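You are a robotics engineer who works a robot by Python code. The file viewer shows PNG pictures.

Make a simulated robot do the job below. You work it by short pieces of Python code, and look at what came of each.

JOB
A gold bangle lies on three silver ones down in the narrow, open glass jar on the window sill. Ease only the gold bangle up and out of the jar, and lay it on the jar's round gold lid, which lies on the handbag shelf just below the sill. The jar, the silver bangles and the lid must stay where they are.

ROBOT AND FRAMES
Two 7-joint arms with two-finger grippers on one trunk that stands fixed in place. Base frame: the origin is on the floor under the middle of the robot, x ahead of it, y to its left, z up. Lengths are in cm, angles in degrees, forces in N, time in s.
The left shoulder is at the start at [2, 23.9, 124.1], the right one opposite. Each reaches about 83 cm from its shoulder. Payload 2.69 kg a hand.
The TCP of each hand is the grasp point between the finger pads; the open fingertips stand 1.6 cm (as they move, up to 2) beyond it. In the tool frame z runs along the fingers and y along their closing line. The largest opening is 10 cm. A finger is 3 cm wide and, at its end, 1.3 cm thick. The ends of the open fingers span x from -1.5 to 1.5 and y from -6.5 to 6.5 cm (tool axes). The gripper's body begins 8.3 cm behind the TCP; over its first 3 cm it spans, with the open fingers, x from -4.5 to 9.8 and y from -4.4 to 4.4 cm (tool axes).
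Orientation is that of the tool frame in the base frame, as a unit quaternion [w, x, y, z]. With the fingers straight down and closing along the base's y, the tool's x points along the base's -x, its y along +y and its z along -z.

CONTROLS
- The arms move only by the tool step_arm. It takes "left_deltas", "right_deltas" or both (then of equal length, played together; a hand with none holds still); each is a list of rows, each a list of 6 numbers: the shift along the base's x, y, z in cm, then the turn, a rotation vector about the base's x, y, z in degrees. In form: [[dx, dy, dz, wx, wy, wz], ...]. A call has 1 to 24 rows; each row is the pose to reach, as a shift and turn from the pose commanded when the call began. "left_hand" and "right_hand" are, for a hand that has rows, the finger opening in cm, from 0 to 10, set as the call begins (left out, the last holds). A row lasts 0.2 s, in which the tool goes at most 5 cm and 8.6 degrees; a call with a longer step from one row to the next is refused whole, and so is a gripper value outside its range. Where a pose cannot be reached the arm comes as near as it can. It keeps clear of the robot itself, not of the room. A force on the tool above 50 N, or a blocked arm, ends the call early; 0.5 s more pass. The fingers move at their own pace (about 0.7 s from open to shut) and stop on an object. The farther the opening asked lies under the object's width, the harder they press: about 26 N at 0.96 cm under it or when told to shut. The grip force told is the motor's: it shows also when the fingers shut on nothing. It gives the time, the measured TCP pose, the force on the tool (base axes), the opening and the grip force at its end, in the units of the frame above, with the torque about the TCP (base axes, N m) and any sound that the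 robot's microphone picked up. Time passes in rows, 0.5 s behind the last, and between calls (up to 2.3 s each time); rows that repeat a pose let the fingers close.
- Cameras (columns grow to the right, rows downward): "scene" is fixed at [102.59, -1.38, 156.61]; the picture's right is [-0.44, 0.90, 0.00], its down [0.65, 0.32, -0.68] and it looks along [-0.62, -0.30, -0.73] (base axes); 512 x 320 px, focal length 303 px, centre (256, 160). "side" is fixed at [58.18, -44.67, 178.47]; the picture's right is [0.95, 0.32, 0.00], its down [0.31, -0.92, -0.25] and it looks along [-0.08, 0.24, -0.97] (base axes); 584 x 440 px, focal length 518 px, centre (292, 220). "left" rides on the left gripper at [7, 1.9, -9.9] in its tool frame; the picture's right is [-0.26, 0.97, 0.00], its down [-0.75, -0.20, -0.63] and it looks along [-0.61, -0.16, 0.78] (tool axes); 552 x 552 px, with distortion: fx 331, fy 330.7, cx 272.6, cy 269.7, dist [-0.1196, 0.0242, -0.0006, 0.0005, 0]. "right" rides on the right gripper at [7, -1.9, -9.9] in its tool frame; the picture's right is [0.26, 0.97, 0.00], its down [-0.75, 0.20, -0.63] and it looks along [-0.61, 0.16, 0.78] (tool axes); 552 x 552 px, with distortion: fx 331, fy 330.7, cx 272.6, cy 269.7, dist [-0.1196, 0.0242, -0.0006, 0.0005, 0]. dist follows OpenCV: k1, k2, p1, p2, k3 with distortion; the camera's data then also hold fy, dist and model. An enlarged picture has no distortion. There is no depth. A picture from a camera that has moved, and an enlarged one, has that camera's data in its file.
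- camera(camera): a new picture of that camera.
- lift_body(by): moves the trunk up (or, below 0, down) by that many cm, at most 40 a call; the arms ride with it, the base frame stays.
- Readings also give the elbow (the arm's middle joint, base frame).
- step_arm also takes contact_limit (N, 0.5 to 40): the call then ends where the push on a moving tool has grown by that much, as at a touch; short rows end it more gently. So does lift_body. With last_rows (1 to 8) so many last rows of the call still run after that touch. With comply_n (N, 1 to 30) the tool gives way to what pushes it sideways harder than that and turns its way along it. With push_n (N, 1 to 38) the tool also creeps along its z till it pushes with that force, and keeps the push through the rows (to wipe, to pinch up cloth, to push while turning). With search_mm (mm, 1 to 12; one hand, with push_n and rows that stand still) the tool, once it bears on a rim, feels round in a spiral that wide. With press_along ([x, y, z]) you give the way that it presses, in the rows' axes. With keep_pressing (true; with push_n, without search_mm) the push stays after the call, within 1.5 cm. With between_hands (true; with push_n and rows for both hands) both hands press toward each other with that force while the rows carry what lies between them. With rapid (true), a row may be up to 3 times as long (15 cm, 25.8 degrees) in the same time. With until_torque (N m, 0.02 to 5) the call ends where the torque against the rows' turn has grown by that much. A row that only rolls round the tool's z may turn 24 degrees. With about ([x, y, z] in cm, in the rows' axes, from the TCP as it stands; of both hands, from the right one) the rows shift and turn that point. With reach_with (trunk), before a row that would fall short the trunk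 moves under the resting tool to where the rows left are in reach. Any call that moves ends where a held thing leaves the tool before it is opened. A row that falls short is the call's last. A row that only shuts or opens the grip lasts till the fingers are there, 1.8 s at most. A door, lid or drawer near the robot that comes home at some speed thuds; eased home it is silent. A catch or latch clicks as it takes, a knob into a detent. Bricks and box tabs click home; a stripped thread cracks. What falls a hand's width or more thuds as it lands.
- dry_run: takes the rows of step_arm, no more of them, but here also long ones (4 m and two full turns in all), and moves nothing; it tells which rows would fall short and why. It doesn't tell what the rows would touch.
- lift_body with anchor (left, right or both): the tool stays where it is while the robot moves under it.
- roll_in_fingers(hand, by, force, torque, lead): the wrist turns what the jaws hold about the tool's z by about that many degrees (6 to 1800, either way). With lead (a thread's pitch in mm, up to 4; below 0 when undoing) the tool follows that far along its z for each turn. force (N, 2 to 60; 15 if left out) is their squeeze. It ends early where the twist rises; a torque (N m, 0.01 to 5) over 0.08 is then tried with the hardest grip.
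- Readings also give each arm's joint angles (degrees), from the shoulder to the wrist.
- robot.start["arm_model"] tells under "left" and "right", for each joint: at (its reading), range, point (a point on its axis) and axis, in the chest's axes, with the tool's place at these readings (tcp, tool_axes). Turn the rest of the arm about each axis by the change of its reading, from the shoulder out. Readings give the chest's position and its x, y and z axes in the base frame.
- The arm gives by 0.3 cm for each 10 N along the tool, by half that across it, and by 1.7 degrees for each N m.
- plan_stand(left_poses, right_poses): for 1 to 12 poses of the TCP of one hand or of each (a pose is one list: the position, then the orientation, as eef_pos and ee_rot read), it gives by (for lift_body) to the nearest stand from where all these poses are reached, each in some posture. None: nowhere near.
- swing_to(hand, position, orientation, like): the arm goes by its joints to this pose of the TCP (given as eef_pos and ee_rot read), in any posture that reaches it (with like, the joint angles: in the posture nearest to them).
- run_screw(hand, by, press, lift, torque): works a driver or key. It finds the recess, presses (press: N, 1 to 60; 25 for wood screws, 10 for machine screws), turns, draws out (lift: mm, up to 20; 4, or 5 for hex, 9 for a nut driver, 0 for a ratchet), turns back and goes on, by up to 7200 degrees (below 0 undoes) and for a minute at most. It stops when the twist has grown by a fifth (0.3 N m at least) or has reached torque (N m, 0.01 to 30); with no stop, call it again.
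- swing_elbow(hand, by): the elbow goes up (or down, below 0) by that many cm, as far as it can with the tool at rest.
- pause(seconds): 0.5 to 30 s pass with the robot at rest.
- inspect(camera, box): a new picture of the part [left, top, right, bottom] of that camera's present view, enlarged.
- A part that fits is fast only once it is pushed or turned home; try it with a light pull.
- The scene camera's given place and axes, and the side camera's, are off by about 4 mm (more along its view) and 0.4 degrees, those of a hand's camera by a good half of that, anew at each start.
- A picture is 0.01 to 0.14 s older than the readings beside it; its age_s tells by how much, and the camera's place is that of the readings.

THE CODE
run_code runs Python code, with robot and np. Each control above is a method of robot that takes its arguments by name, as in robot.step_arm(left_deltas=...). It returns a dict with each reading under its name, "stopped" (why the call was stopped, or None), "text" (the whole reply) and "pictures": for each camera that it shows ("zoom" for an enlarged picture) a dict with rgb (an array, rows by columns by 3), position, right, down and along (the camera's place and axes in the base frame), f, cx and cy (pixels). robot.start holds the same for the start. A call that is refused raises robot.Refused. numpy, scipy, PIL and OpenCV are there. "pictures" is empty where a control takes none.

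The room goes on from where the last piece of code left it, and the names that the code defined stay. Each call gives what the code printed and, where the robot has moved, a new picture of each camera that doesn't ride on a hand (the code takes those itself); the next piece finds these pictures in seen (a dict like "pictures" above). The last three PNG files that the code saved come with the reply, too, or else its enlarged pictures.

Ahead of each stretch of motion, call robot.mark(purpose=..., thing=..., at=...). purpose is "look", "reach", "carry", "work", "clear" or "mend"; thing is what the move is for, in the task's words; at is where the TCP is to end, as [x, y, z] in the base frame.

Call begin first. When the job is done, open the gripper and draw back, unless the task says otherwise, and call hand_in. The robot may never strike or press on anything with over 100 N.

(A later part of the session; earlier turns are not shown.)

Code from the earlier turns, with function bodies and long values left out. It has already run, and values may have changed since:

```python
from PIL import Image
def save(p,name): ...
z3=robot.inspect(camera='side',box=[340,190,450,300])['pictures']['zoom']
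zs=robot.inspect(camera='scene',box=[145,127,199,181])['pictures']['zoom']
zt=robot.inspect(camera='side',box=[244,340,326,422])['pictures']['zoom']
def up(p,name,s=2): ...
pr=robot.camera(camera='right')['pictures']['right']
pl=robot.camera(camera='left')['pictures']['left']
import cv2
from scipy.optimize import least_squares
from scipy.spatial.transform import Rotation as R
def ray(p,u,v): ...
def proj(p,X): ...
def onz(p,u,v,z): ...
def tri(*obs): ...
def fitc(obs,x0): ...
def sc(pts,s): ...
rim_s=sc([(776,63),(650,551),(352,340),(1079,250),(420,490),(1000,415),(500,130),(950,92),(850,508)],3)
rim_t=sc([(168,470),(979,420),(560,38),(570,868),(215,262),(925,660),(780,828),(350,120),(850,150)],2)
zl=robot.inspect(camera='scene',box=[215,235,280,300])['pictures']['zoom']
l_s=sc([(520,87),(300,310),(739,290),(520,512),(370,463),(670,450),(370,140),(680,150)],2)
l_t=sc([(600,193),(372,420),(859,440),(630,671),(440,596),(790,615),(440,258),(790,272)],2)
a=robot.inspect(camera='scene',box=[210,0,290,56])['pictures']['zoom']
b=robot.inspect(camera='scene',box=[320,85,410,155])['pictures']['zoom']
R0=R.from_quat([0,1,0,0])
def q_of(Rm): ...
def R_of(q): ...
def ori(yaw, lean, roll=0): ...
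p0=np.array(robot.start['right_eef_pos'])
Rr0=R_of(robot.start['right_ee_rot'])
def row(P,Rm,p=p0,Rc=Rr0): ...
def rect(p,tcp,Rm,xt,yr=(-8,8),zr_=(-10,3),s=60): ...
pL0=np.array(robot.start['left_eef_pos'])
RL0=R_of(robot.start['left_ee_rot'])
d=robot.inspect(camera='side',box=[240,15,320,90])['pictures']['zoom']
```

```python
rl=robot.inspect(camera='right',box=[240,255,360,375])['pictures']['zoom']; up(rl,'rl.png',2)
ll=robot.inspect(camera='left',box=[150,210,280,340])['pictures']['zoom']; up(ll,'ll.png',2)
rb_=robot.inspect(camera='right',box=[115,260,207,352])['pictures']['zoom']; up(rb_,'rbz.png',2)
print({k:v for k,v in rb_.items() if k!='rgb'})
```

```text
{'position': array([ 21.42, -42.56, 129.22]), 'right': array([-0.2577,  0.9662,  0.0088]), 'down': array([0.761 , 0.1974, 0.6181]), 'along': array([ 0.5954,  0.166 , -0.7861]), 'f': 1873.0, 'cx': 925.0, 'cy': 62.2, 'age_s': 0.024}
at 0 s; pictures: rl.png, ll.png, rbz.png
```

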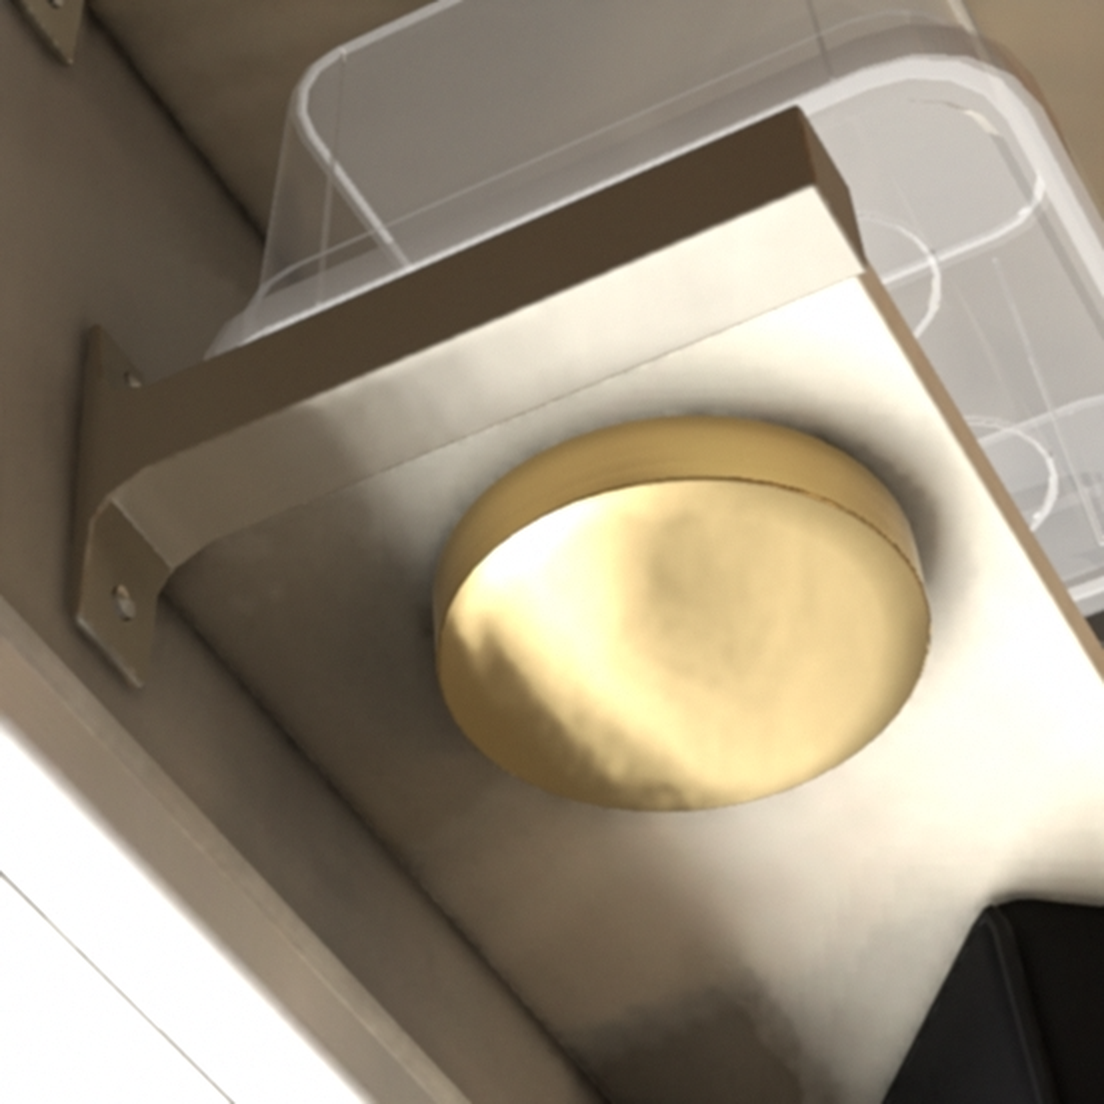

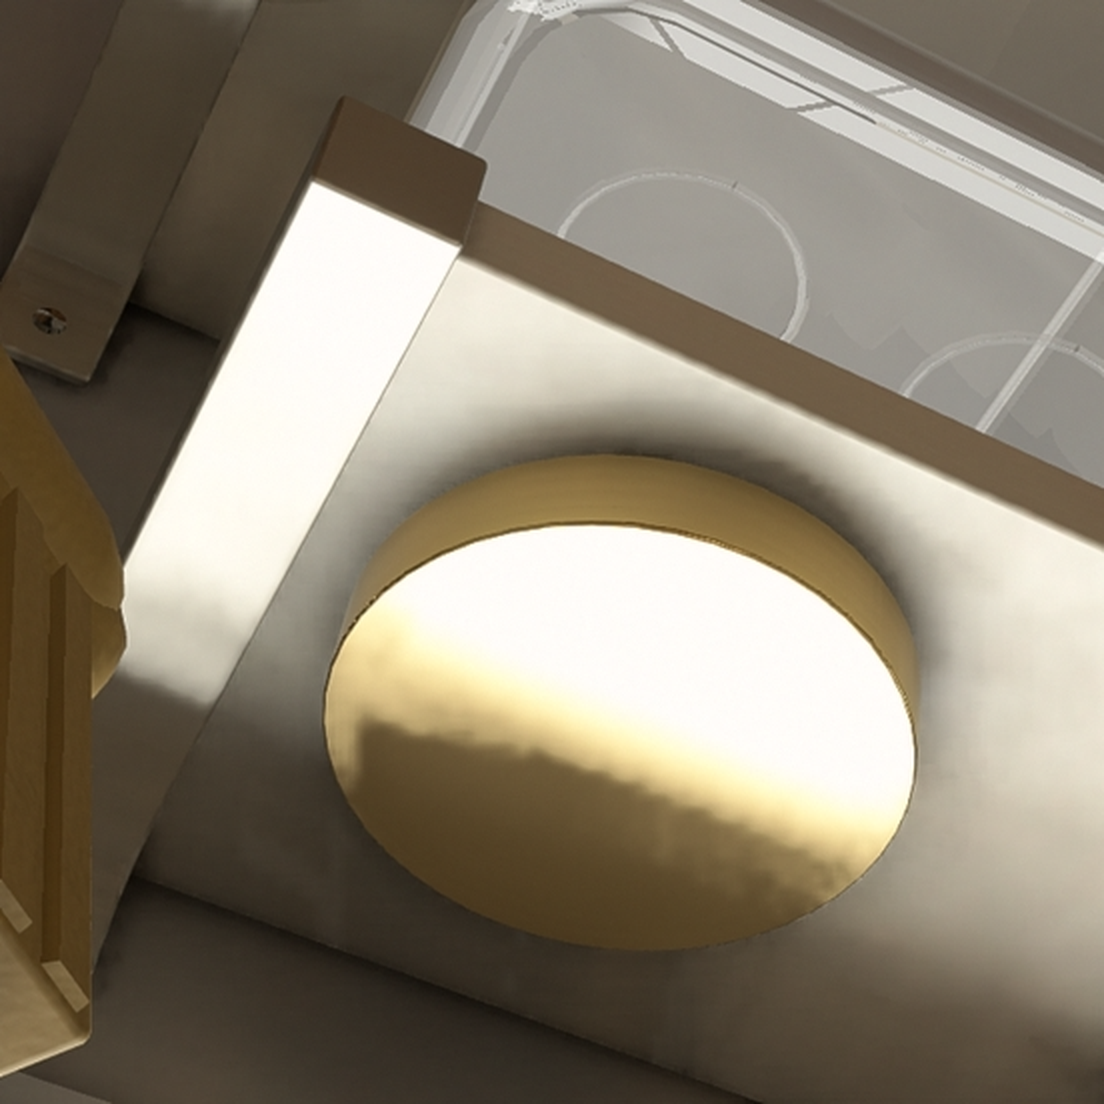

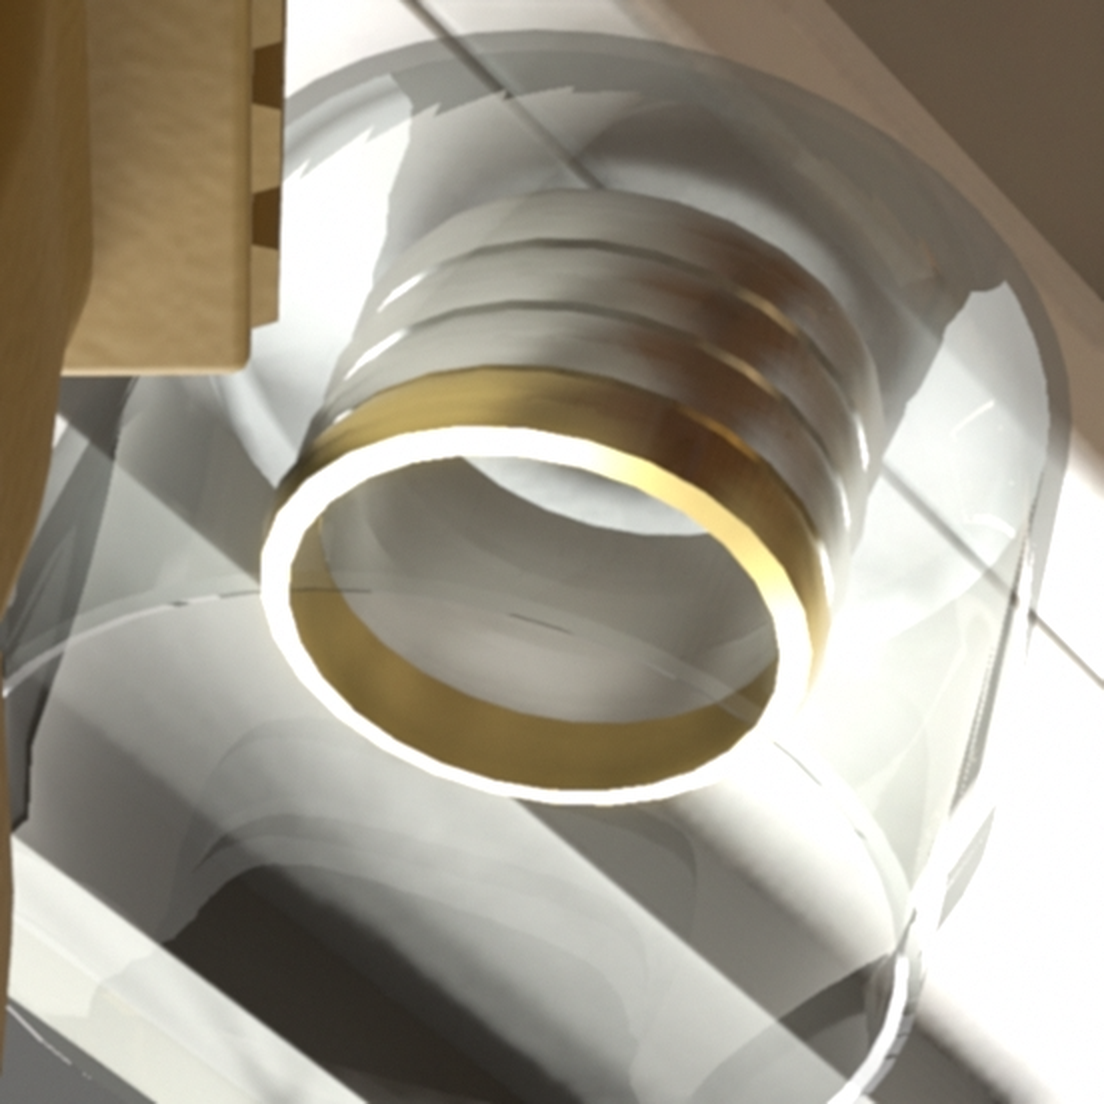

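```python
def corr(p,e):
    M=np.c_[p['right'],p['down'],p['along']]
    U,_,Vt=np.linalg.svd(M); M=U@Vt
    M2=M@R.from_rotvec(np.radians(e[:3])).as_matrix()
    q=dict(p); q['right'],q['down'],q['along']=M2[:,0],M2[:,1],M2[:,2]; q['position']=p['position']+M@e[3:]; return q
CIRC=[ # cam, pic, name, pts
('right',rb_,'gi',sc([(480,456),(290,580),(779,660),(600,790),(700,525),(350,703),(450,760),(720,757),(600,474)],2)),
('right',rb_,'go',sc([(490,426),(261,570),(600,806),(812,670),(340,456),(620,450),(340,720)],2)),
('right',rb_,'gb',sc([(620,722),(500,707),(400,660),(700,709)],2)),
('side',zt,'gi',sc([(359,430),(775,430),(570,211),(570,650)],2)),
('side',zt,'go',sc([(570,186),(570,676),(335,430),(803,430)],2)),
('scene',zs,'gi',sc([(735,635),(820,365),(586,530),(880,598),(650,618)],3)),
('scene',zs,'gb',sc([(835,423),(700,455),(920,442)],3)),
('scene',zs,'rim',rim_s),('side',zt,'rim',rim_t),
('scene',zl,'lid',l_s),('side',z3,'lid',l_t),
('right',rl,'lid',sc([(700,477),(440,655),(929,625),(670,811),(500,545),(850,511),(520,777),(850,757)],2)),
('left',ll,'lid',sc([(600,523),(325,715),(915,750),(640,950),(400,577),(820,595),(420,877),(820,908)],2)),
]
PTS=[('right',rl,'c1',sc([(816,187)],2)[0]),('left',ll,'c1',sc([(312,180)],2)[0]),('side',z3,'c1',sc([(82,331)],2)[0]),
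('right',rl,'c2',sc([(864,270)],2)[0]),('left',ll,'c2',sc([(461,246)],2)[0]),('side',z3,'c2',sc([(186,281)],2)[0]),('scene',zl,'c2',sc([(708,9)],2)[0])]
# points fixed on the tools: pivot pins (x=-px), tip end spheres
TOOL=[('scene',a,p0,Rr0,'pin',(-1,1),sc([(558,153)],2)[0]),('scene',b,pL0,RL0,'pin',(-1,-1),sc([(419,161)],2)[0]),('scene',b,pL0,RL0,'pin',(-1,1),sc([(699,234)],2)[0]),
('scene',a,p0,Rr0,'tip',(-1,1),sc([(665,529)],2)[0]),('scene',a,p0,Rr0,'tip',(-1,-1),sc([(246,441)],2)[0]),
('scene',b,pL0,RL0,'tip',(-1,-1),sc([(250,395)],2)[0]),('scene',b,pL0,RL0,'tip',(-1,1),sc([(706,526)],2)[0]),
('right',pr,p0,Rr0,'pin',(1,-1),(650-552,432.5)),('right',pr,p0,Rr0,'pin',(1,1),(1002-552,468)),
('left',pl,pL0,RL0,'pin',(1,-1),(88,461)),('left',pl,pL0,RL0,'pin',(1,1),(445.5,426)),
('right',pr,p0,Rr0,'tip',(1,-1),(671-552,187.5)),('right',pr,p0,Rr0,'tip',(1,1),(968-552,259)),
('left',pl,pL0,RL0,'tip',(1,-1),(125,254)),('left',pl,pL0,RL0,'tip',(1,1),(425,183))]
CAMS=['scene','side','right','left']
def unpack(x):
    E={c:x[6*i:6*i+6] for i,c in enumerate(CAMS)}; g=x[24:]
    C={'gi':(g[0],g[1],g[2],g[3]),'go':(g[0],g[1],g[2],g[4]),'gb':(g[0],g[1],g[2]-g[5],g[3]),'rim':g[6:10],'lid':g[10:14]}
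    P={'c1':g[14:17],'c2':g[17:20]}; T={'pin':g[20:23],'tip':g[23:26]}
    return E,C,P,T
def circ_res(p,c,pts):
    out=[]
    for u,v in pts:
        Q=onz(p,u,v,c[2]); t=np.arctan2(Q[1]-c[1],Q[0]-c[0])
        ts=np.array([t,t+.01]); uv=proj(p,np.c_[c[0]+c[3]*np.cos(ts),c[1]+c[3]*np.sin(ts),[c[2]]*2])
        tg=uv[1]-uv[0]; tg/=np.linalg.norm(tg); dd=np.array([u,v])-uv[0]; out.append(tg[0]*dd[1]-tg[1]*dd[0])
    return out
def res(x):
    E,C,P,T=unpack(x); r=[]
    for c,p,n,pts in CIRC: r+=list(np.array(circ_res(corr(p,E[c]),C[n],pts))/1.2)
    for c,p,n,uv in PTS: r+=list((proj(corr(p,E[c]),P[n])[0]-uv)/1.5)
    for c,p,t,Rm,n,s,uv in TOOL: r+=list((proj(corr(p,E[c]),t+Rm.apply(T[n]*np.array([s[0],s[1],1])))[0]-uv)/(1.5 if n=='pin' else 2.5))
    for c in CAMS:
        s=.3 if c in('scene','side') else .17
        r+=list(E[c]/np.array([s,s,s,s,s,1.8*s]))
    r+=list((T['tip']-np.array([.85,5.85,.95]))/.07)
    return np.array(r)
x0=np.r_[np.zeros(24),58.4,-49.2,94.2,3,3.4,1,58.5,-49.2,99,5.5,71.7,-18.5,78.6,6,59,-20,77,61,-18,77,1.3,3.25,-7.5,.85,5.85,.95]
def solve(x0):
    s=least_squares(res,x0); E,C,P,T=unpack(s.x); sd=np.sqrt(np.diag(np.linalg.inv(s.jac.T@s.jac)))
    for D in (E,C,P,T):
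        for k,v in D.items(): print(k,np.round(v,2))
    print('sd',sd[24:38].round(2),'rms',np.sqrt(np.mean(s.fun**2)).round(2),'max',np.abs(s.fun).max().round(1),np.abs(s.fun).argmax())
    return s.x
X=solve(x0); E,C,P,T=unpack(X)
S=corr(robot.start['pictures']['scene'],E['scene']); D=corr(robot.start['pictures']['side'],E['side']); PR=corr(pr,E['right'])
print('ball',tri((S,190,104),(D,129,388),(PR,638-552,152)))
for uv in ((175,407),(383,297),(583,201)): print('sill edge',onz(D,*uv,90).round(1))
for uv in ((320,439),(583,313)): print('window',onz(D,*uv,90).round(1))
```

```text
scene [ 0.63  0.04  0.32 -0.11 -0.25  0.01]
side [-0.37 -0.11 -0.15  0.07 -0.23 -0.42]
right [ 0.12 -0.01  0.    0.04 -0.02  0.2 ]
left [-0.05  0.06 -0.09  0.12  0.13  0.2 ]
gi [ 58.35 -49.36  95.9    2.98]
go [ 58.35 -49.36  95.9    3.36]
gb [ 58.35 -49.36  94.76   2.98]
rim [ 58.52 -49.32 100.51   5.43]
lid [ 71.46 -19.14  80.13   5.93]
c1 [ 58.42 -20.44  78.19]
c2 [ 60.51 -18.43  78.06]
pin [ 1.32  3.23 -7.45]
tip [0.87 5.84 0.96]
sd [0.07 0.08 0.11 0.01 0.01 0.03 0.08 0.08 0.11 0.02 0.1  0.07 0.16 0.02] rms 0.89 max 4.4 48
ball (array([ 36.39626496, -58.09132118,  96.32663758]), [np.float64(0.2521809194817848), np.float64(0.14631258299289365), np.float64(0.15946359029469465)])
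sill edge [ 43.  -59.3  90. ]
sill edge [ 70.1 -31.5  90. ]
sill edge [99.2 -3.7 90. ]
window [ 66.8 -56.4  90. ]
window [102.9 -23.3  90. ]
at 0 s; pictures: none, as the robot has not moved
```

```python
from scipy.spatial.transform import Slerp
last=robot.start
def cur(): return np.array(last['right_eef_pos'],float),R_of(last['right_ee_rot'])
def bez(pts,s):
    pts=[np.array(p,float) for p in pts]
    while len(pts)>1: pts=[(1-s)*p+s*q for p,q in zip(pts,pts[1:])]
    return pts[0]
def rows_to(ctrl,Rm,n):
    p,Rc=cur(); sl=Slerp([0,1],R.concatenate([Rc,Rm if Rm is not None else Rc]))
    ss=np.linspace(0,1,200); cv=np.array([bez([p]+list(ctrl),s) for s in ss]); L=np.r_[0,np.cumsum(np.linalg.norm(np.diff(cv,axis=0),axis=1))]
    out=[]
    for i in range(1,n+1):
        u=.5-.5*np.cos(np.pi*i/n); s=np.interp(u*L[-1],L,ss)
        out.append(row(bez([p]+list(ctrl),s),sl(min(u,1)),p,Rc))
    return out
def go(rows,**k):
    global last
    last=robot.step_arm(right_deltas=rows,**k)
    print('stopped',last['stopped']); print('\n'.join(l for l in last['text'].split('\n') if not l.startswith('left_')))
    return last
Rg=ori(-24,16); zt_=Rg.as_matrix()[:,2]
G=np.array([58.35,-49.36,95.4]); Pg=G-1.28*zt_; Ppre=Pg-9*zt_
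rows=rows_to([Ppre-8*zt_,Ppre],Rg,14)
print(Ppre,robot.dry_run(right_deltas=rows+[row(Pg,Rg)])['text'])
robot.mark(purpose='reach',thing='gold bangle',at=[float(v) for v in Ppre])
go(rows,right_hand=1.5)
h1=robot.camera(camera='right')['pictures']['right']; up(h1,'h1.png',2); pose1=cur()
```

```text
[ 55.76142143 -48.20749056 105.28177023] every row is in reach
stopped None
t: 4.1
right_eef_pos: [55.45, -48.36, 105.25]
right_ee_rot: [0.137, 0.206, 0.968, -0.028]
right_force: [-0.2, -0.1, -0.1]
right_ft_torque: [-0.01, -0.01, 0.0]
right_grip_width: 1.47
right_finger_force: 0.1
right_joint angles: [128.1, 8.1, -31.6, 80.6, 34.8, -37.0, -25.1]
right_elbow: [28.52, -29.84, 141.64]
right joints allow a turn about the tool's z of: [210.0, -200.0]
trunk travel left (down, up): [-46.8, 22.2]
chest position: [2.21, 0.08, 124.17]
chest axes: [[0.9999, 0.0001, -0.0172], [-0.0001, 1.0, 0.0], [0.0172, 0.0, 0.9999]]
at 4 s; pictures: scene, side, h1.png
```

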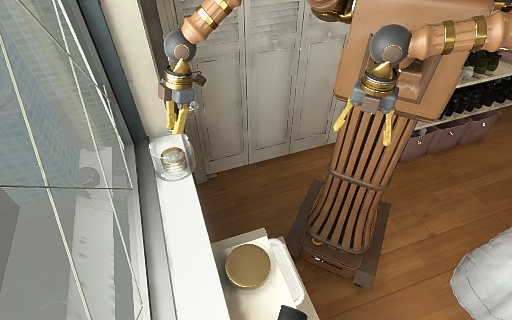

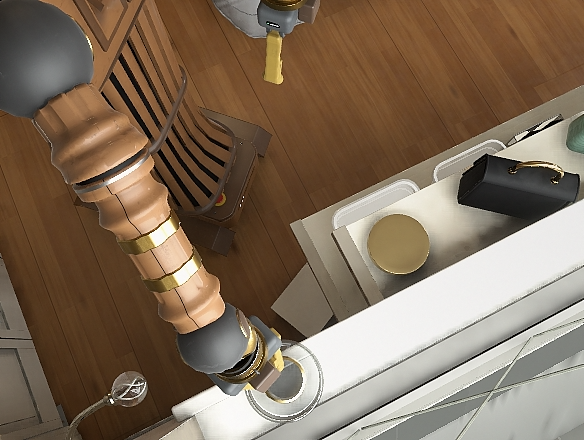

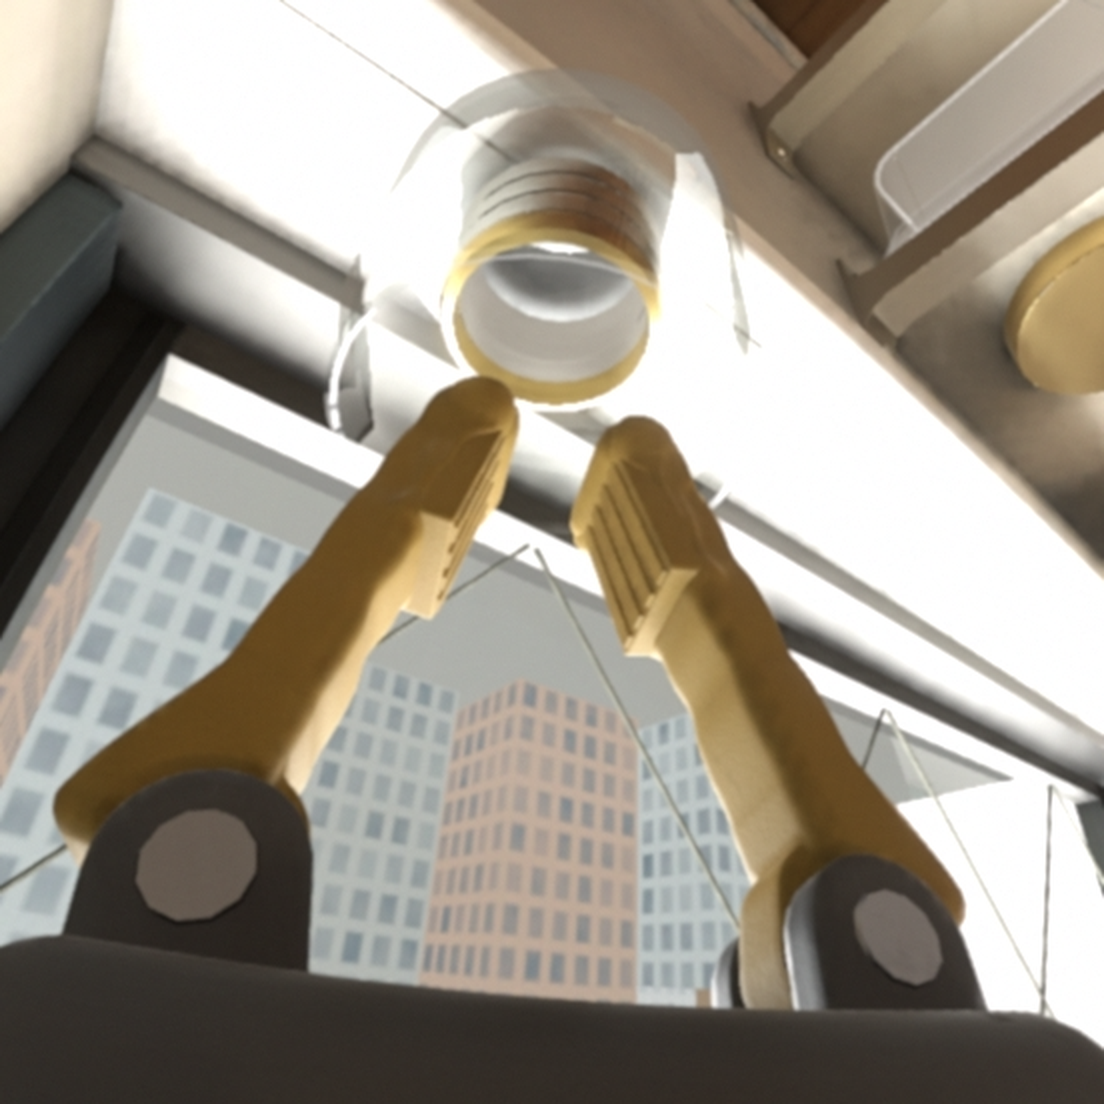

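```python
r=robot.inspect(camera='right',box=[205,85,355,235]); hz1=r['pictures']['zoom']; print(r.get('right_eef_pos'),hz1['position'],h1['position'])
sz1=robot.inspect(camera='scene',box=[140,95,210,180])['pictures']['zoom']
sz1b=robot.inspect(camera='scene',box=[150,88,210,142])['pictures']['zoom']
def overlay(p,cam,name,circs,s=2,pts=()):
    q=corr(p,E[cam]); im=cv2.resize(np.asarray(p['rgb']).astype('uint8'),None,fx=s,fy=s,interpolation=cv2.INTER_CUBIC)
    for c in circs:
        t=np.linspace(0,2*np.pi,48,endpoint=False)
        for u,v in proj(q,np.c_[c[0]+c[3]*np.cos(t),c[1]+c[3]*np.sin(t),np.full(48,c[2])]): cv2.circle(im,(int(round((u+.5)*s-.5)),int(round((v+.5)*s-.5))),1,(255,0,0),-1)
    for Q in pts:
        u,v=proj(q,Q)[0]; cv2.circle(im,(int(round((u+.5)*s-.5)),int(round((v+.5)*s-.5))),int(.65*s*q['f']/((Q-q['position'])@q['along'])),(0,0,255),1)
    Image.fromarray(im).save(name)
def tips(pose,y):
    z=-7.45+np.sqrt(8.81**2-(y-3.23)**2)
    return [pose[0]+pose[1].apply([sx*.86,sy*y,z]) for sx in(1,-1) for sy in (-1,1)]
overlay(hz1,'right','hz1.png',[C['gi'],C['gb'],C['go'],C['rim']],pts=tips(pose1,1.45))
overlay(sz1,'scene','sz1.png',[C['gi'],C['rim']],3,pts=tips(pose1,1.45))
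up(sz1b,'sz1b.png',2)
```

```text
None [ 46.13 -46.12 112.59] [ 46.13 -46.12 112.59]
at 4 s; pictures: hz1.png, sz1.png, sz1b.png
```

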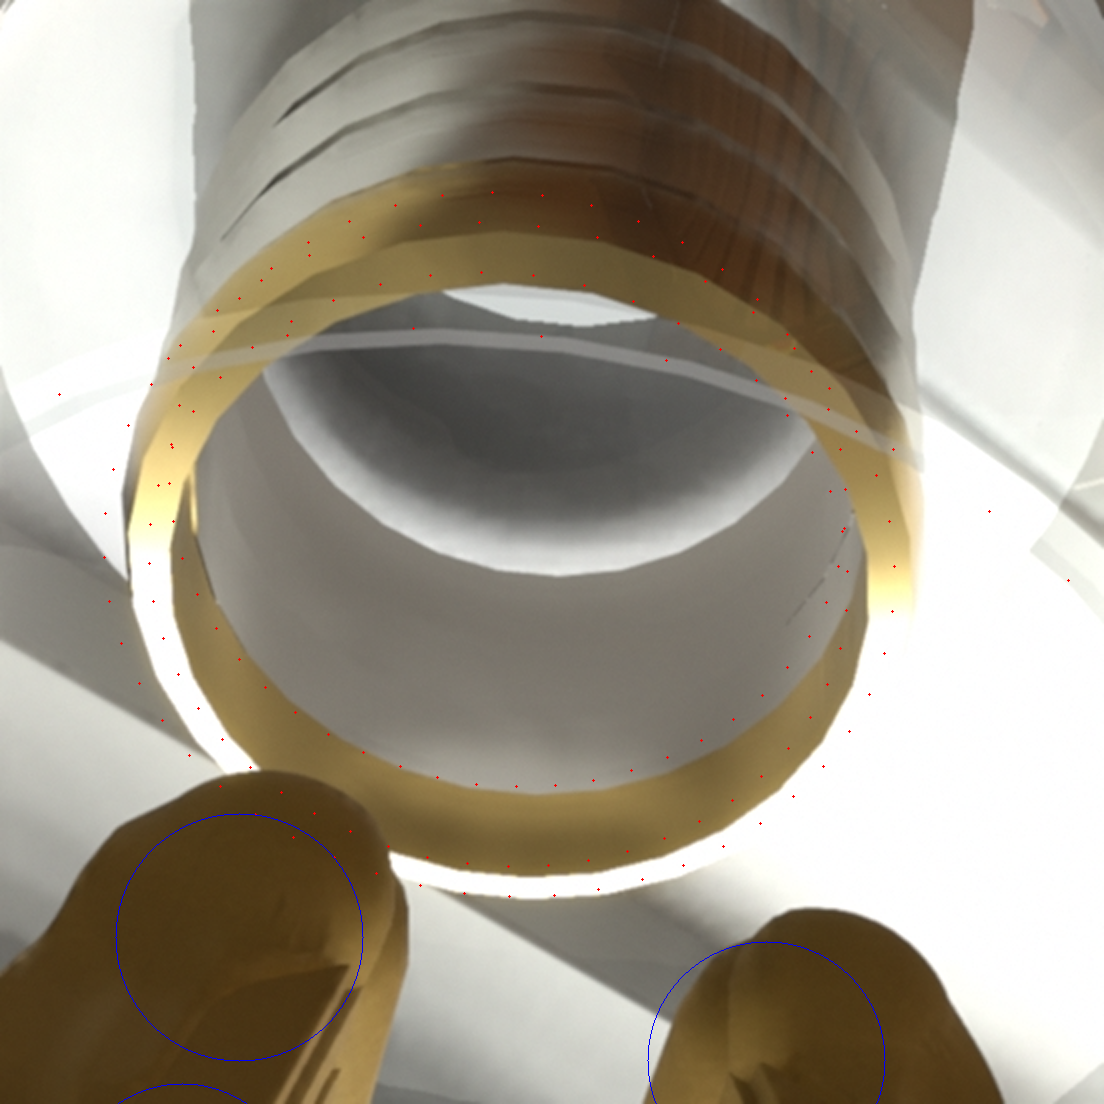

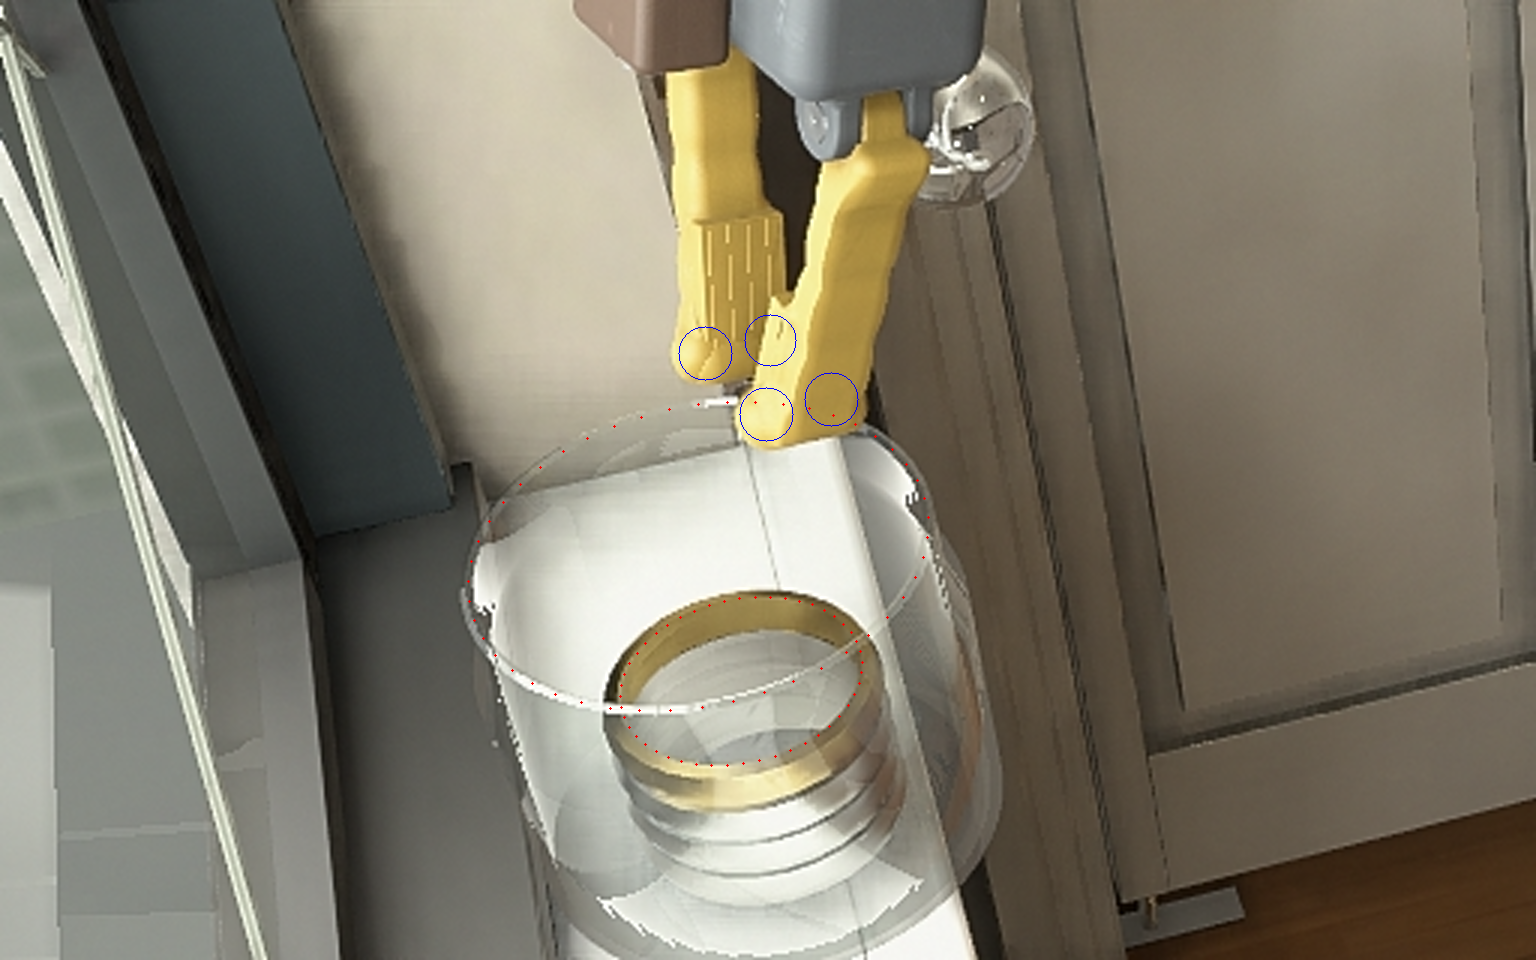

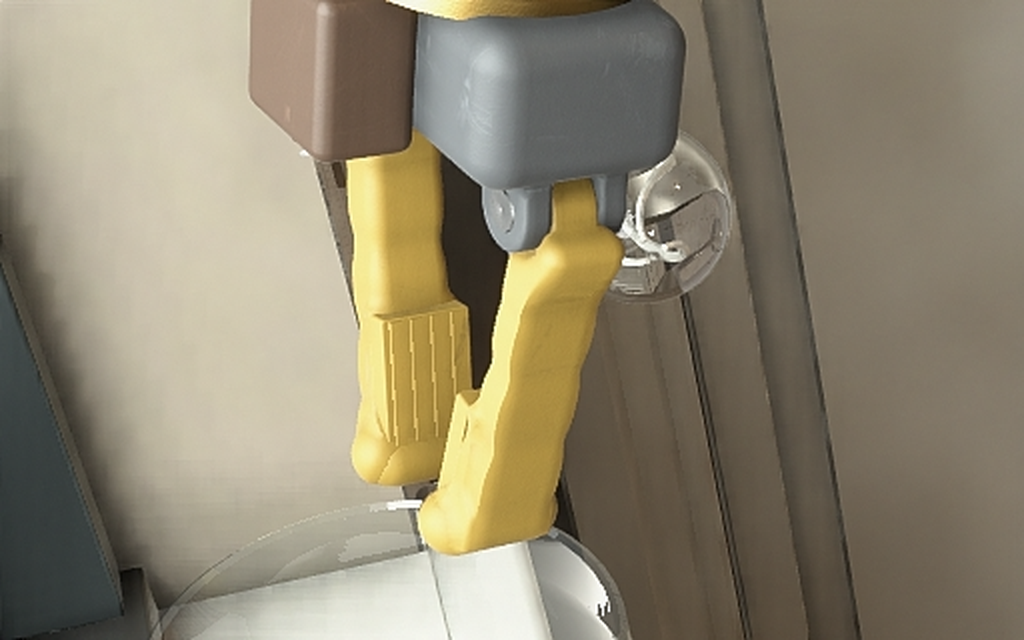

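```python
for p,(t,Rm) in ((pr,(p0,Rr0)),(h1,pose1),(pl,(pL0,RL0))):
    print(Rm.inv().apply(p['position']-t).round(2),Rm.inv().apply(p['right']).round(4),Rm.inv().apply(p['along']).round(4))
print(Rg.inv().apply(h1['position']-Ppre).round(2),Rg.inv().apply(h1['right']).round(4),Rg.inv().apply(h1['along']).round(4))
print((pose1[1]*Rg.inv()).as_rotvec(degrees=True))
tz1=robot.inspect(camera='right',box=[185,160,375,350])['pictures']['zoom']; overlay(tz1,'right','tz1.png',[],pts=tips(pose1,1.45))
```

```text
[ 7.08 -1.94 -9.82] [ 0.2578  0.9662 -0.0027] [-0.6079  0.1644  0.7768]
[ 7.02 -1.73 -9.67] [2.581e-01 9.661e-01 6.000e-04] [-0.6105  0.1626  0.7751]
[ 7.02  1.86 -9.76] [-2.591e-01  9.659e-01  8.000e-04] [-0.6072 -0.1636  0.7776]
[ 7.26 -2.01 -9.68] [ 0.2573  0.9663 -0.0011] [-0.6118  0.1637  0.7739]
[ 0.08307845 -0.12867545 -0.00975116]
at 4 s; pictures: tz1.png
```

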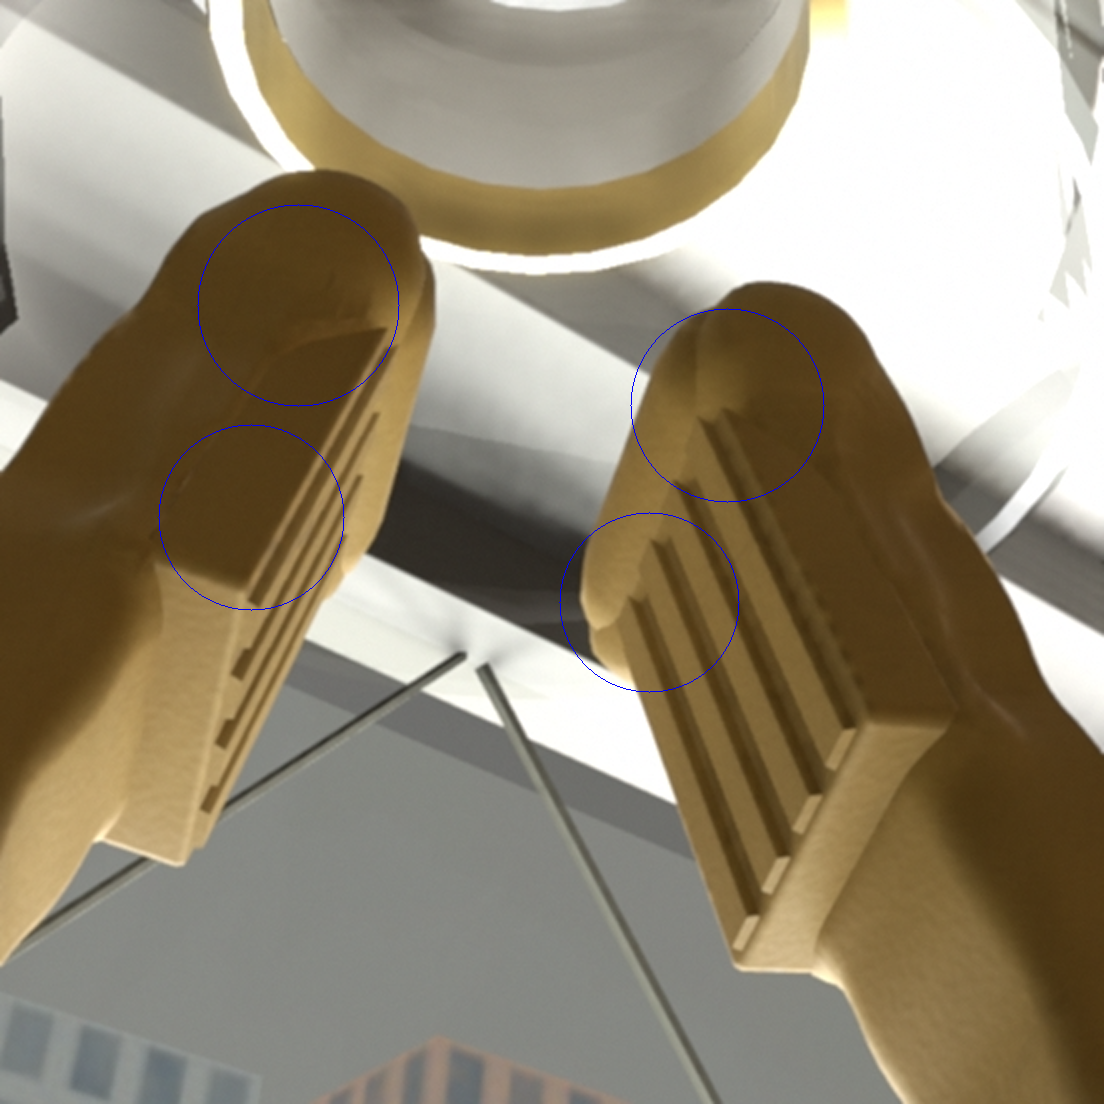

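```python
def mount(sg):
    rt=np.array([sg*.2588,.9659,0]); al=np.array([-.6079,sg*.1629,.7771]); al/=np.linalg.norm(al); return np.c_[rt,np.cross(al,rt),al],np.array([7,-sg*1.88,-9.9])
def pose_of(p,sg=1):
    M,t=mount(sg); Rm=R.from_matrix(np.c_[p['right'],p['down'],p['along']]@M.T); return p['position']-Rm.apply(t),Rm
q0=pose_of(pr); qL=pose_of(pl,-1); q1=pose_of(h1); print(q0[0],p0,q1[0],pose1[0],Ppre)
TOOL=[(c_,p_,*(q0 if t_ is p0 else qL),n_,s_,uv_) for c_,p_,t_,R_,n_,s_,uv_ in TOOL]
TOOL+=[('scene',sz1b,*q1,'pin',(-1,1),sc([(503,209)],2)[0]),
('scene',sz1b,*q1,'tip2',(-1,-1),sc([(380,456)],2)[0]),('scene',sz1b,*q1,'tip2',(-1,1),sc([(449,524)],2)[0]),('scene',sz1b,*q1,'tip2',(1,1),sc([(528,511)],2)[0]),
('right',tz1,*q1,'tip2',(1,-1),sc([(319,270)],2)[0]),('right',tz1,*q1,'tip2',(1,1),sc([(778,378)],2)[0])]
CIRC+=[('right',hz1,'gi',sc([(505,284),(170,545),(867,590),(530,877),(690,329),(330,325),(780,790),(215,415),(815,424),(200,683),(854,685),(660,857)],2)),
('right',hz1,'gb',sc([(540,793),(390,764),(700,759),(290,706),(790,695)],2)),
('right',hz1,'go',sc([(510,231),(130,540),(530,899),(912,585),(610,240),(400,244)],2)),
('right',hz1,'rim',sc([(440,336),(690,373),(240,354),(860,444)],2))]
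_un=unpack
def unpack(x):
    E,C,P,T=_un(x); T['tip2']=np.array([T['tip'][0],x[50],x[51]]); 
    c=list(C['go']); c[2]+=x[52]; C['go']=tuple(c); return E,C,P,T
X=solve(np.r_[X,1.5,1.2,0]); E,C,P,T=unpack(X)
```

```text
[ 28.26058795 -40.63987704 119.2168063 ] [ 28.34 -40.6  119.29] [ 55.57278236 -48.25335924 105.05162885] [ 55.45 -48.36 105.25] [ 55.76142143 -48.20749056 105.28177023]
scene [ 0.75  0.01  0.17 -0.08  0.03  0.01]
side [-0.25 -0.09 -0.38  0.11 -0.01 -0.26]
right [ 0.04  0.1  -0.27 -0.04 -0.08  0.3 ]
left [-0.08  0.19 -0.14  0.07  0.05  0.35]
gi [ 58.5  -49.29  95.86   2.99]
go [ 58.5  -49.29  95.78   3.36]
gb [ 58.5  -49.29  94.69   2.99]
rim [ 58.65 -49.31 100.4    5.43]
lid [ 71.49 -19.04  80.06   5.93]
c1 [ 58.48 -20.37  78.08]
c2 [ 60.55 -18.36  77.98]
pin [ 1.29  3.21 -7.45]
tip [0.93 5.81 0.91]
tip2 [0.93 1.57 1.34]
sd [0.04 0.02 0.08 0.01 0.01 0.02 0.04 0.03 0.08 0.01 0.07 0.04 0.12 0.01] rms 0.97 max 5.1 48
at 4 s; pictures: none, as the robot has not moved
```

```python
def cur(): return pose_of(robot.camera(camera='right')['pictures']['right'])
G=np.array([58.5,-49.29,95.38]); Pg=G-1.35*zt_
rows=rows_to([Pg],Rg,12)
robot.mark(purpose='reach',thing='gold bangle',at=[float(v) for v in Pg])
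go(rows,contact_limit=3)
q2=cur(); print(Pg,q2[0])
def tips(pose,y):
    z=-7.45+np.sqrt(8.88**2-(y-3.21)**2)
    return [pose[0]+pose[1].apply([sx*.9,sy*y,z]) for sx in(1,-1) for sy in (-1,1)]
print(np.round(tips(q2,1.55),2))
hz2=robot.inspect(camera='right',box=[160,120,390,350])['pictures']['zoom']; overlay(hz2,'right','hz2.png',[C['gi'],C['gb']],pts=tips(q2,1.55))
sz2=robot.inspect(camera='scene',box=[145,127,199,181])['pictures']['zoom']; overlay(sz2,'scene','sz2.png',[C['gi']],3,pts=tips(q2,1.55))
```

```text
stopped None
t: 8.5
right_eef_pos: [58.05, -49.1, 96.85]
right_ee_rot: [0.133, 0.205, 0.969, -0.028]
right_force: [0.4, -0.1, 0.8]
right_ft_torque: [-0.01, 0.02, 0.01]
right_grip_width: 1.47
right_finger_force: 0.0
right_joint angles: [114.6, 12.2, -27.4, 69.0, 35.5, -34.3, -23.4]
right_elbow: [31.58, -32.03, 134.58]
right joints allow a turn about the tool's z of: [200.0, -200.0]
trunk travel left (down, up): [-46.8, 22.2]
chest position: [2.23, 0.07, 124.17]
chest axes: [[0.9998, 0.0, -0.0174], [0.0, 1.0, 0.0001], [0.0174, -0.0001, 0.9998]]
[ 58.16006021 -49.13864905  96.67770329] [ 58.05045577 -49.14349961  96.79042078]
[[ 56.95 -50.35  95.32]
 [ 58.2  -47.51  95.32]
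 [ 58.53 -51.05  95.81]
 [ 59.79 -48.22  95.81]]
at 8 s; pictures: scene, side, hz2.png, sz2.png
```

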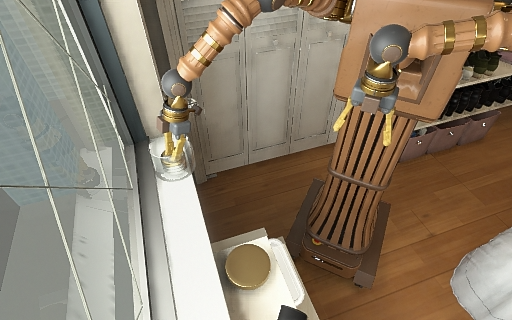

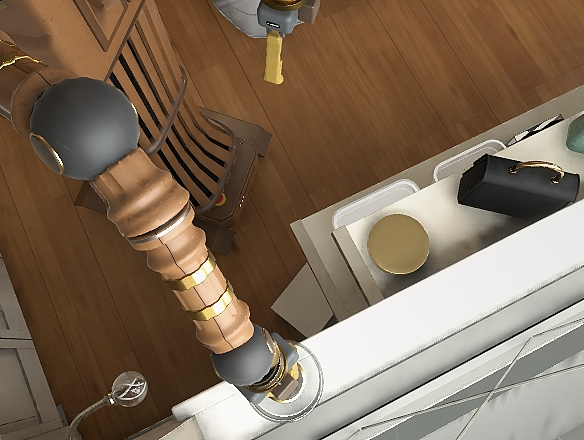

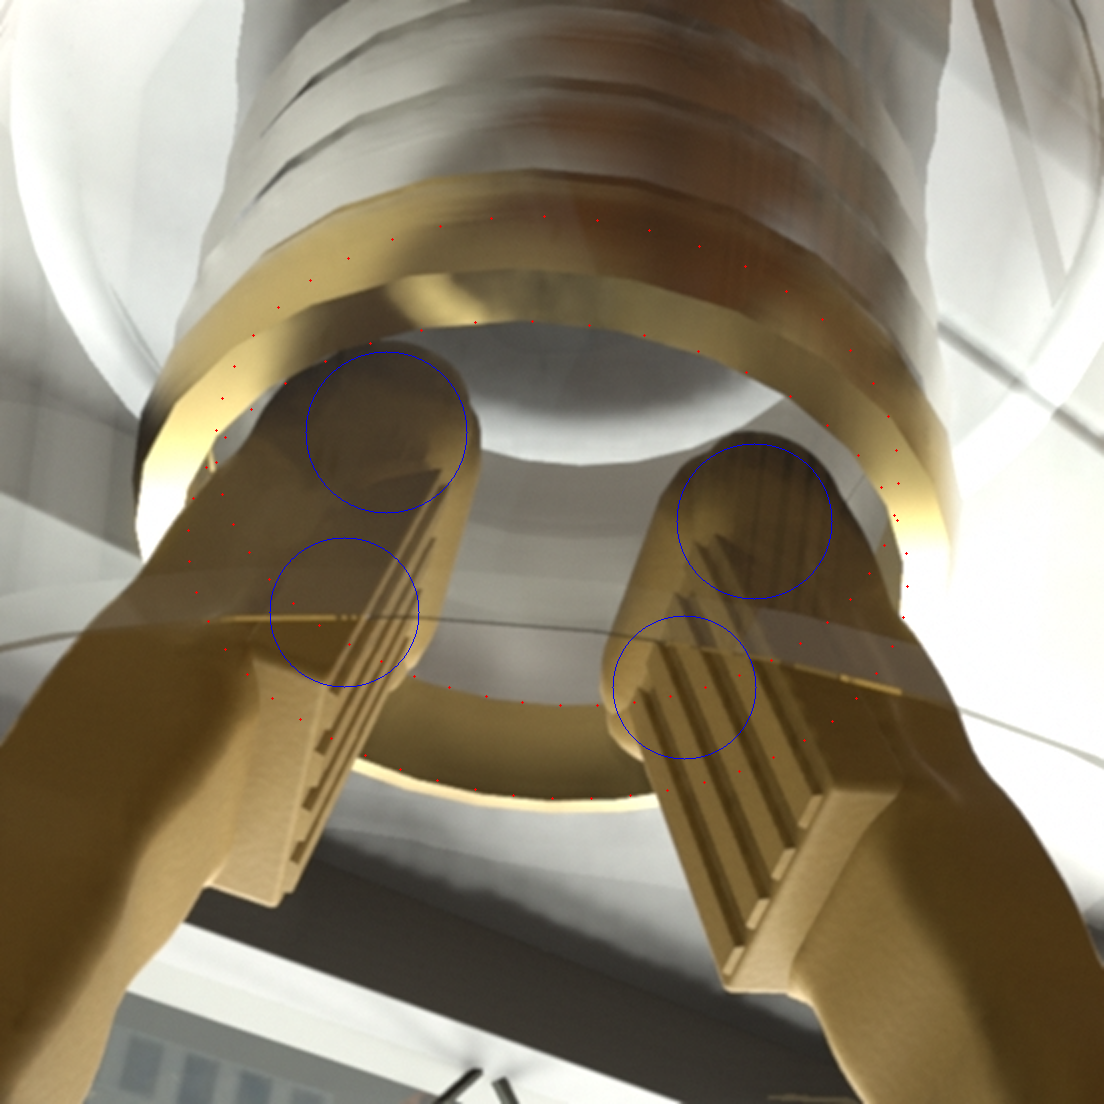

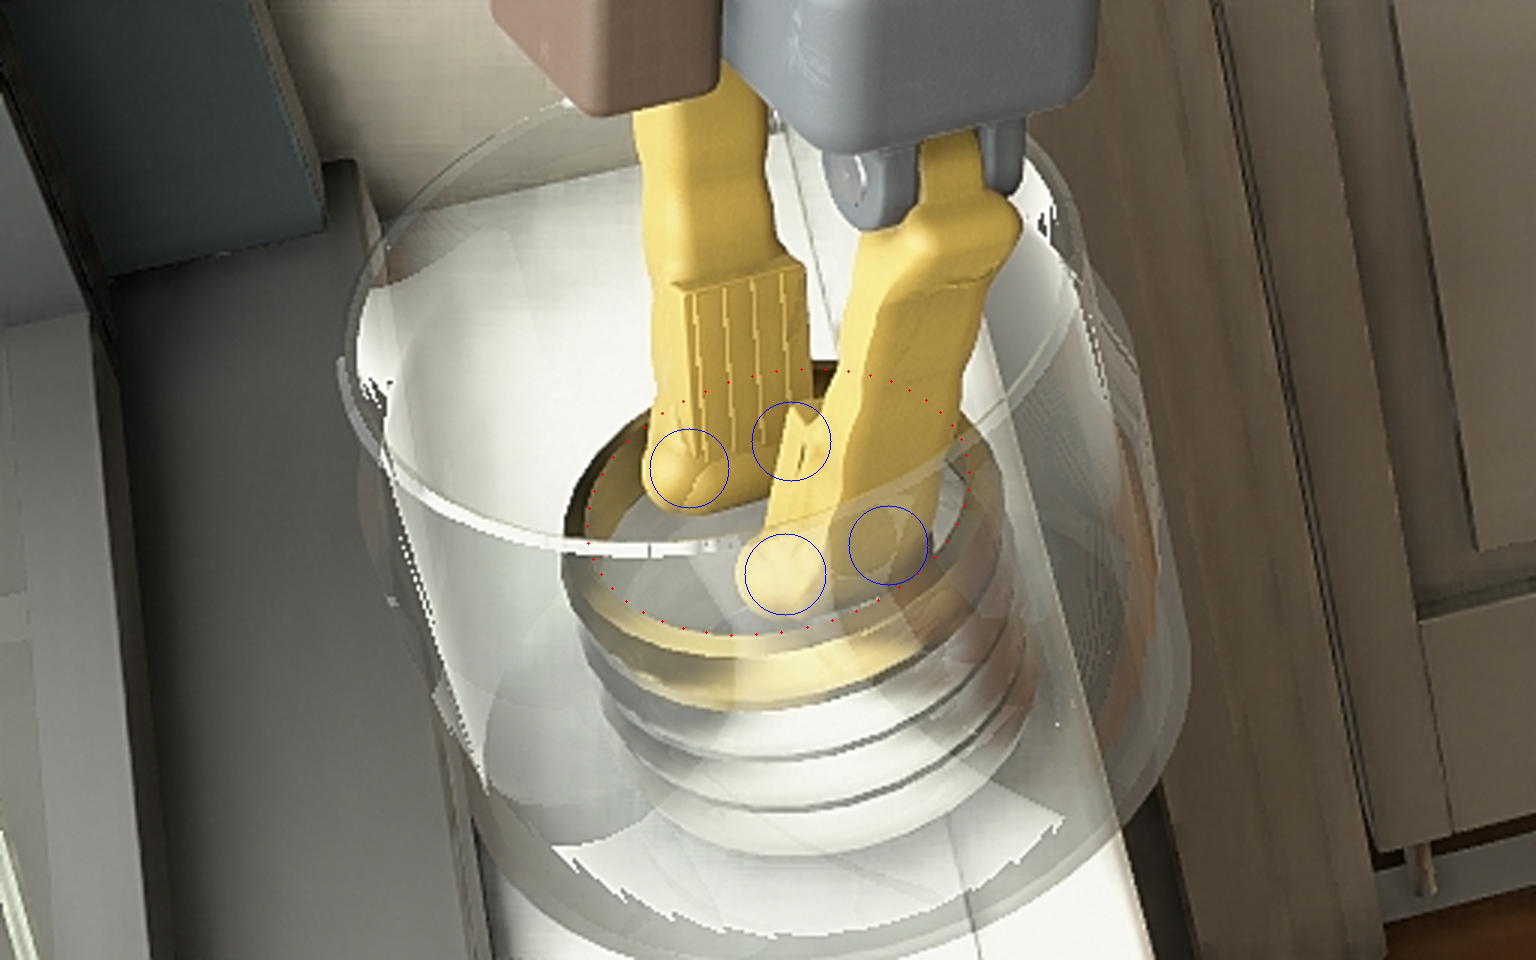

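```python
Pg2=q2[0]+np.array([.12,-.01,-.17])
robot.mark(purpose='reach',thing='gold bangle',at=[float(v) for v in Pg2])
go([[.12,-.01,-.17,0,0,0]],right_hand=2.0)
q3=cur(); print(q3[0]); tp=np.array(tips(q3,2.12)); print(tp.round(2),tp.mean(0).round(2))
if 95.18<tp.mean(0)[2]<95.45:
    go([[0]*6],right_hand=3.1)
hz3=robot.inspect(camera='right',box=[160,120,390,350])['pictures']['zoom']; overlay(hz3,'right','hz3.png',[C['gi'],C['gb']])
sz3=robot.inspect(camera='scene',box=[145,127,199,181])['pictures']['zoom']; overlay(sz3,'scene','sz3.png',[C['gi']],2)
```

```text
stopped None
t: 9.4
right_eef_pos: [58.01, -49.2, 96.65]
right_ee_rot: [0.133, 0.203, 0.97, -0.028]
right_force: [-0.5, -0.1, -0.4]
right_ft_torque: [-0.01, -0.03, -0.01]
right_grip_width: 1.97
right_finger_force: 0.0
right_joint angles: [114.1, 12.2, -27.3, 68.4, 35.4, -34.6, -23.2]
right_elbow: [31.45, -32.17, 134.32]
right joints allow a turn about the tool's z of: [200.0, -200.0]
trunk travel left (down, up): [-46.8, 22.2]
chest position: [2.23, 0.07, 124.17]
chest axes: [[0.9998, 0.0, -0.0174], [0.0, 1.0, 0.0001], [0.0174, -0.0001, 0.9998]]
[ 58.10759518 -49.04395581  96.60223145]
[[ 56.79 -50.78  95.05]
 [ 58.5  -46.9   95.05]
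 [ 58.38 -51.48  95.53]
 [ 60.09 -47.6   95.53]] [ 58.44 -49.19  95.29]
stopped None
t: 14.5
right_eef_pos: [58.0, -49.22, 96.69]
right_ee_rot: [0.13, 0.207, 0.969, -0.029]
right_force: [-0.1, 0.3, -0.4]
right_mean force: [-0.1, -0.01, -0.27]
right_ft_torque: [0.01, 0.0, -0.02]
right_grip_width: 2.7
right_finger_force: 0.1
right_joint angles: [114.0, 12.0, -27.6, 68.3, 35.4, -34.9, -22.6]
right_elbow: [31.45, -32.17, 134.32]
right joints allow a turn about the tool's z of: [200.0, -200.0]
trunk travel left (down, up): [-46.8, 22.2]
chest position: [2.23, 0.07, 124.17]
chest axes: [[0.9998, 0.0, -0.0174], [0.0, 1.0, 0.0001], [0.0174, -0.0001, 0.9998]]
at 15 s; pictures: scene, side, hz3.png, sz3.png
```

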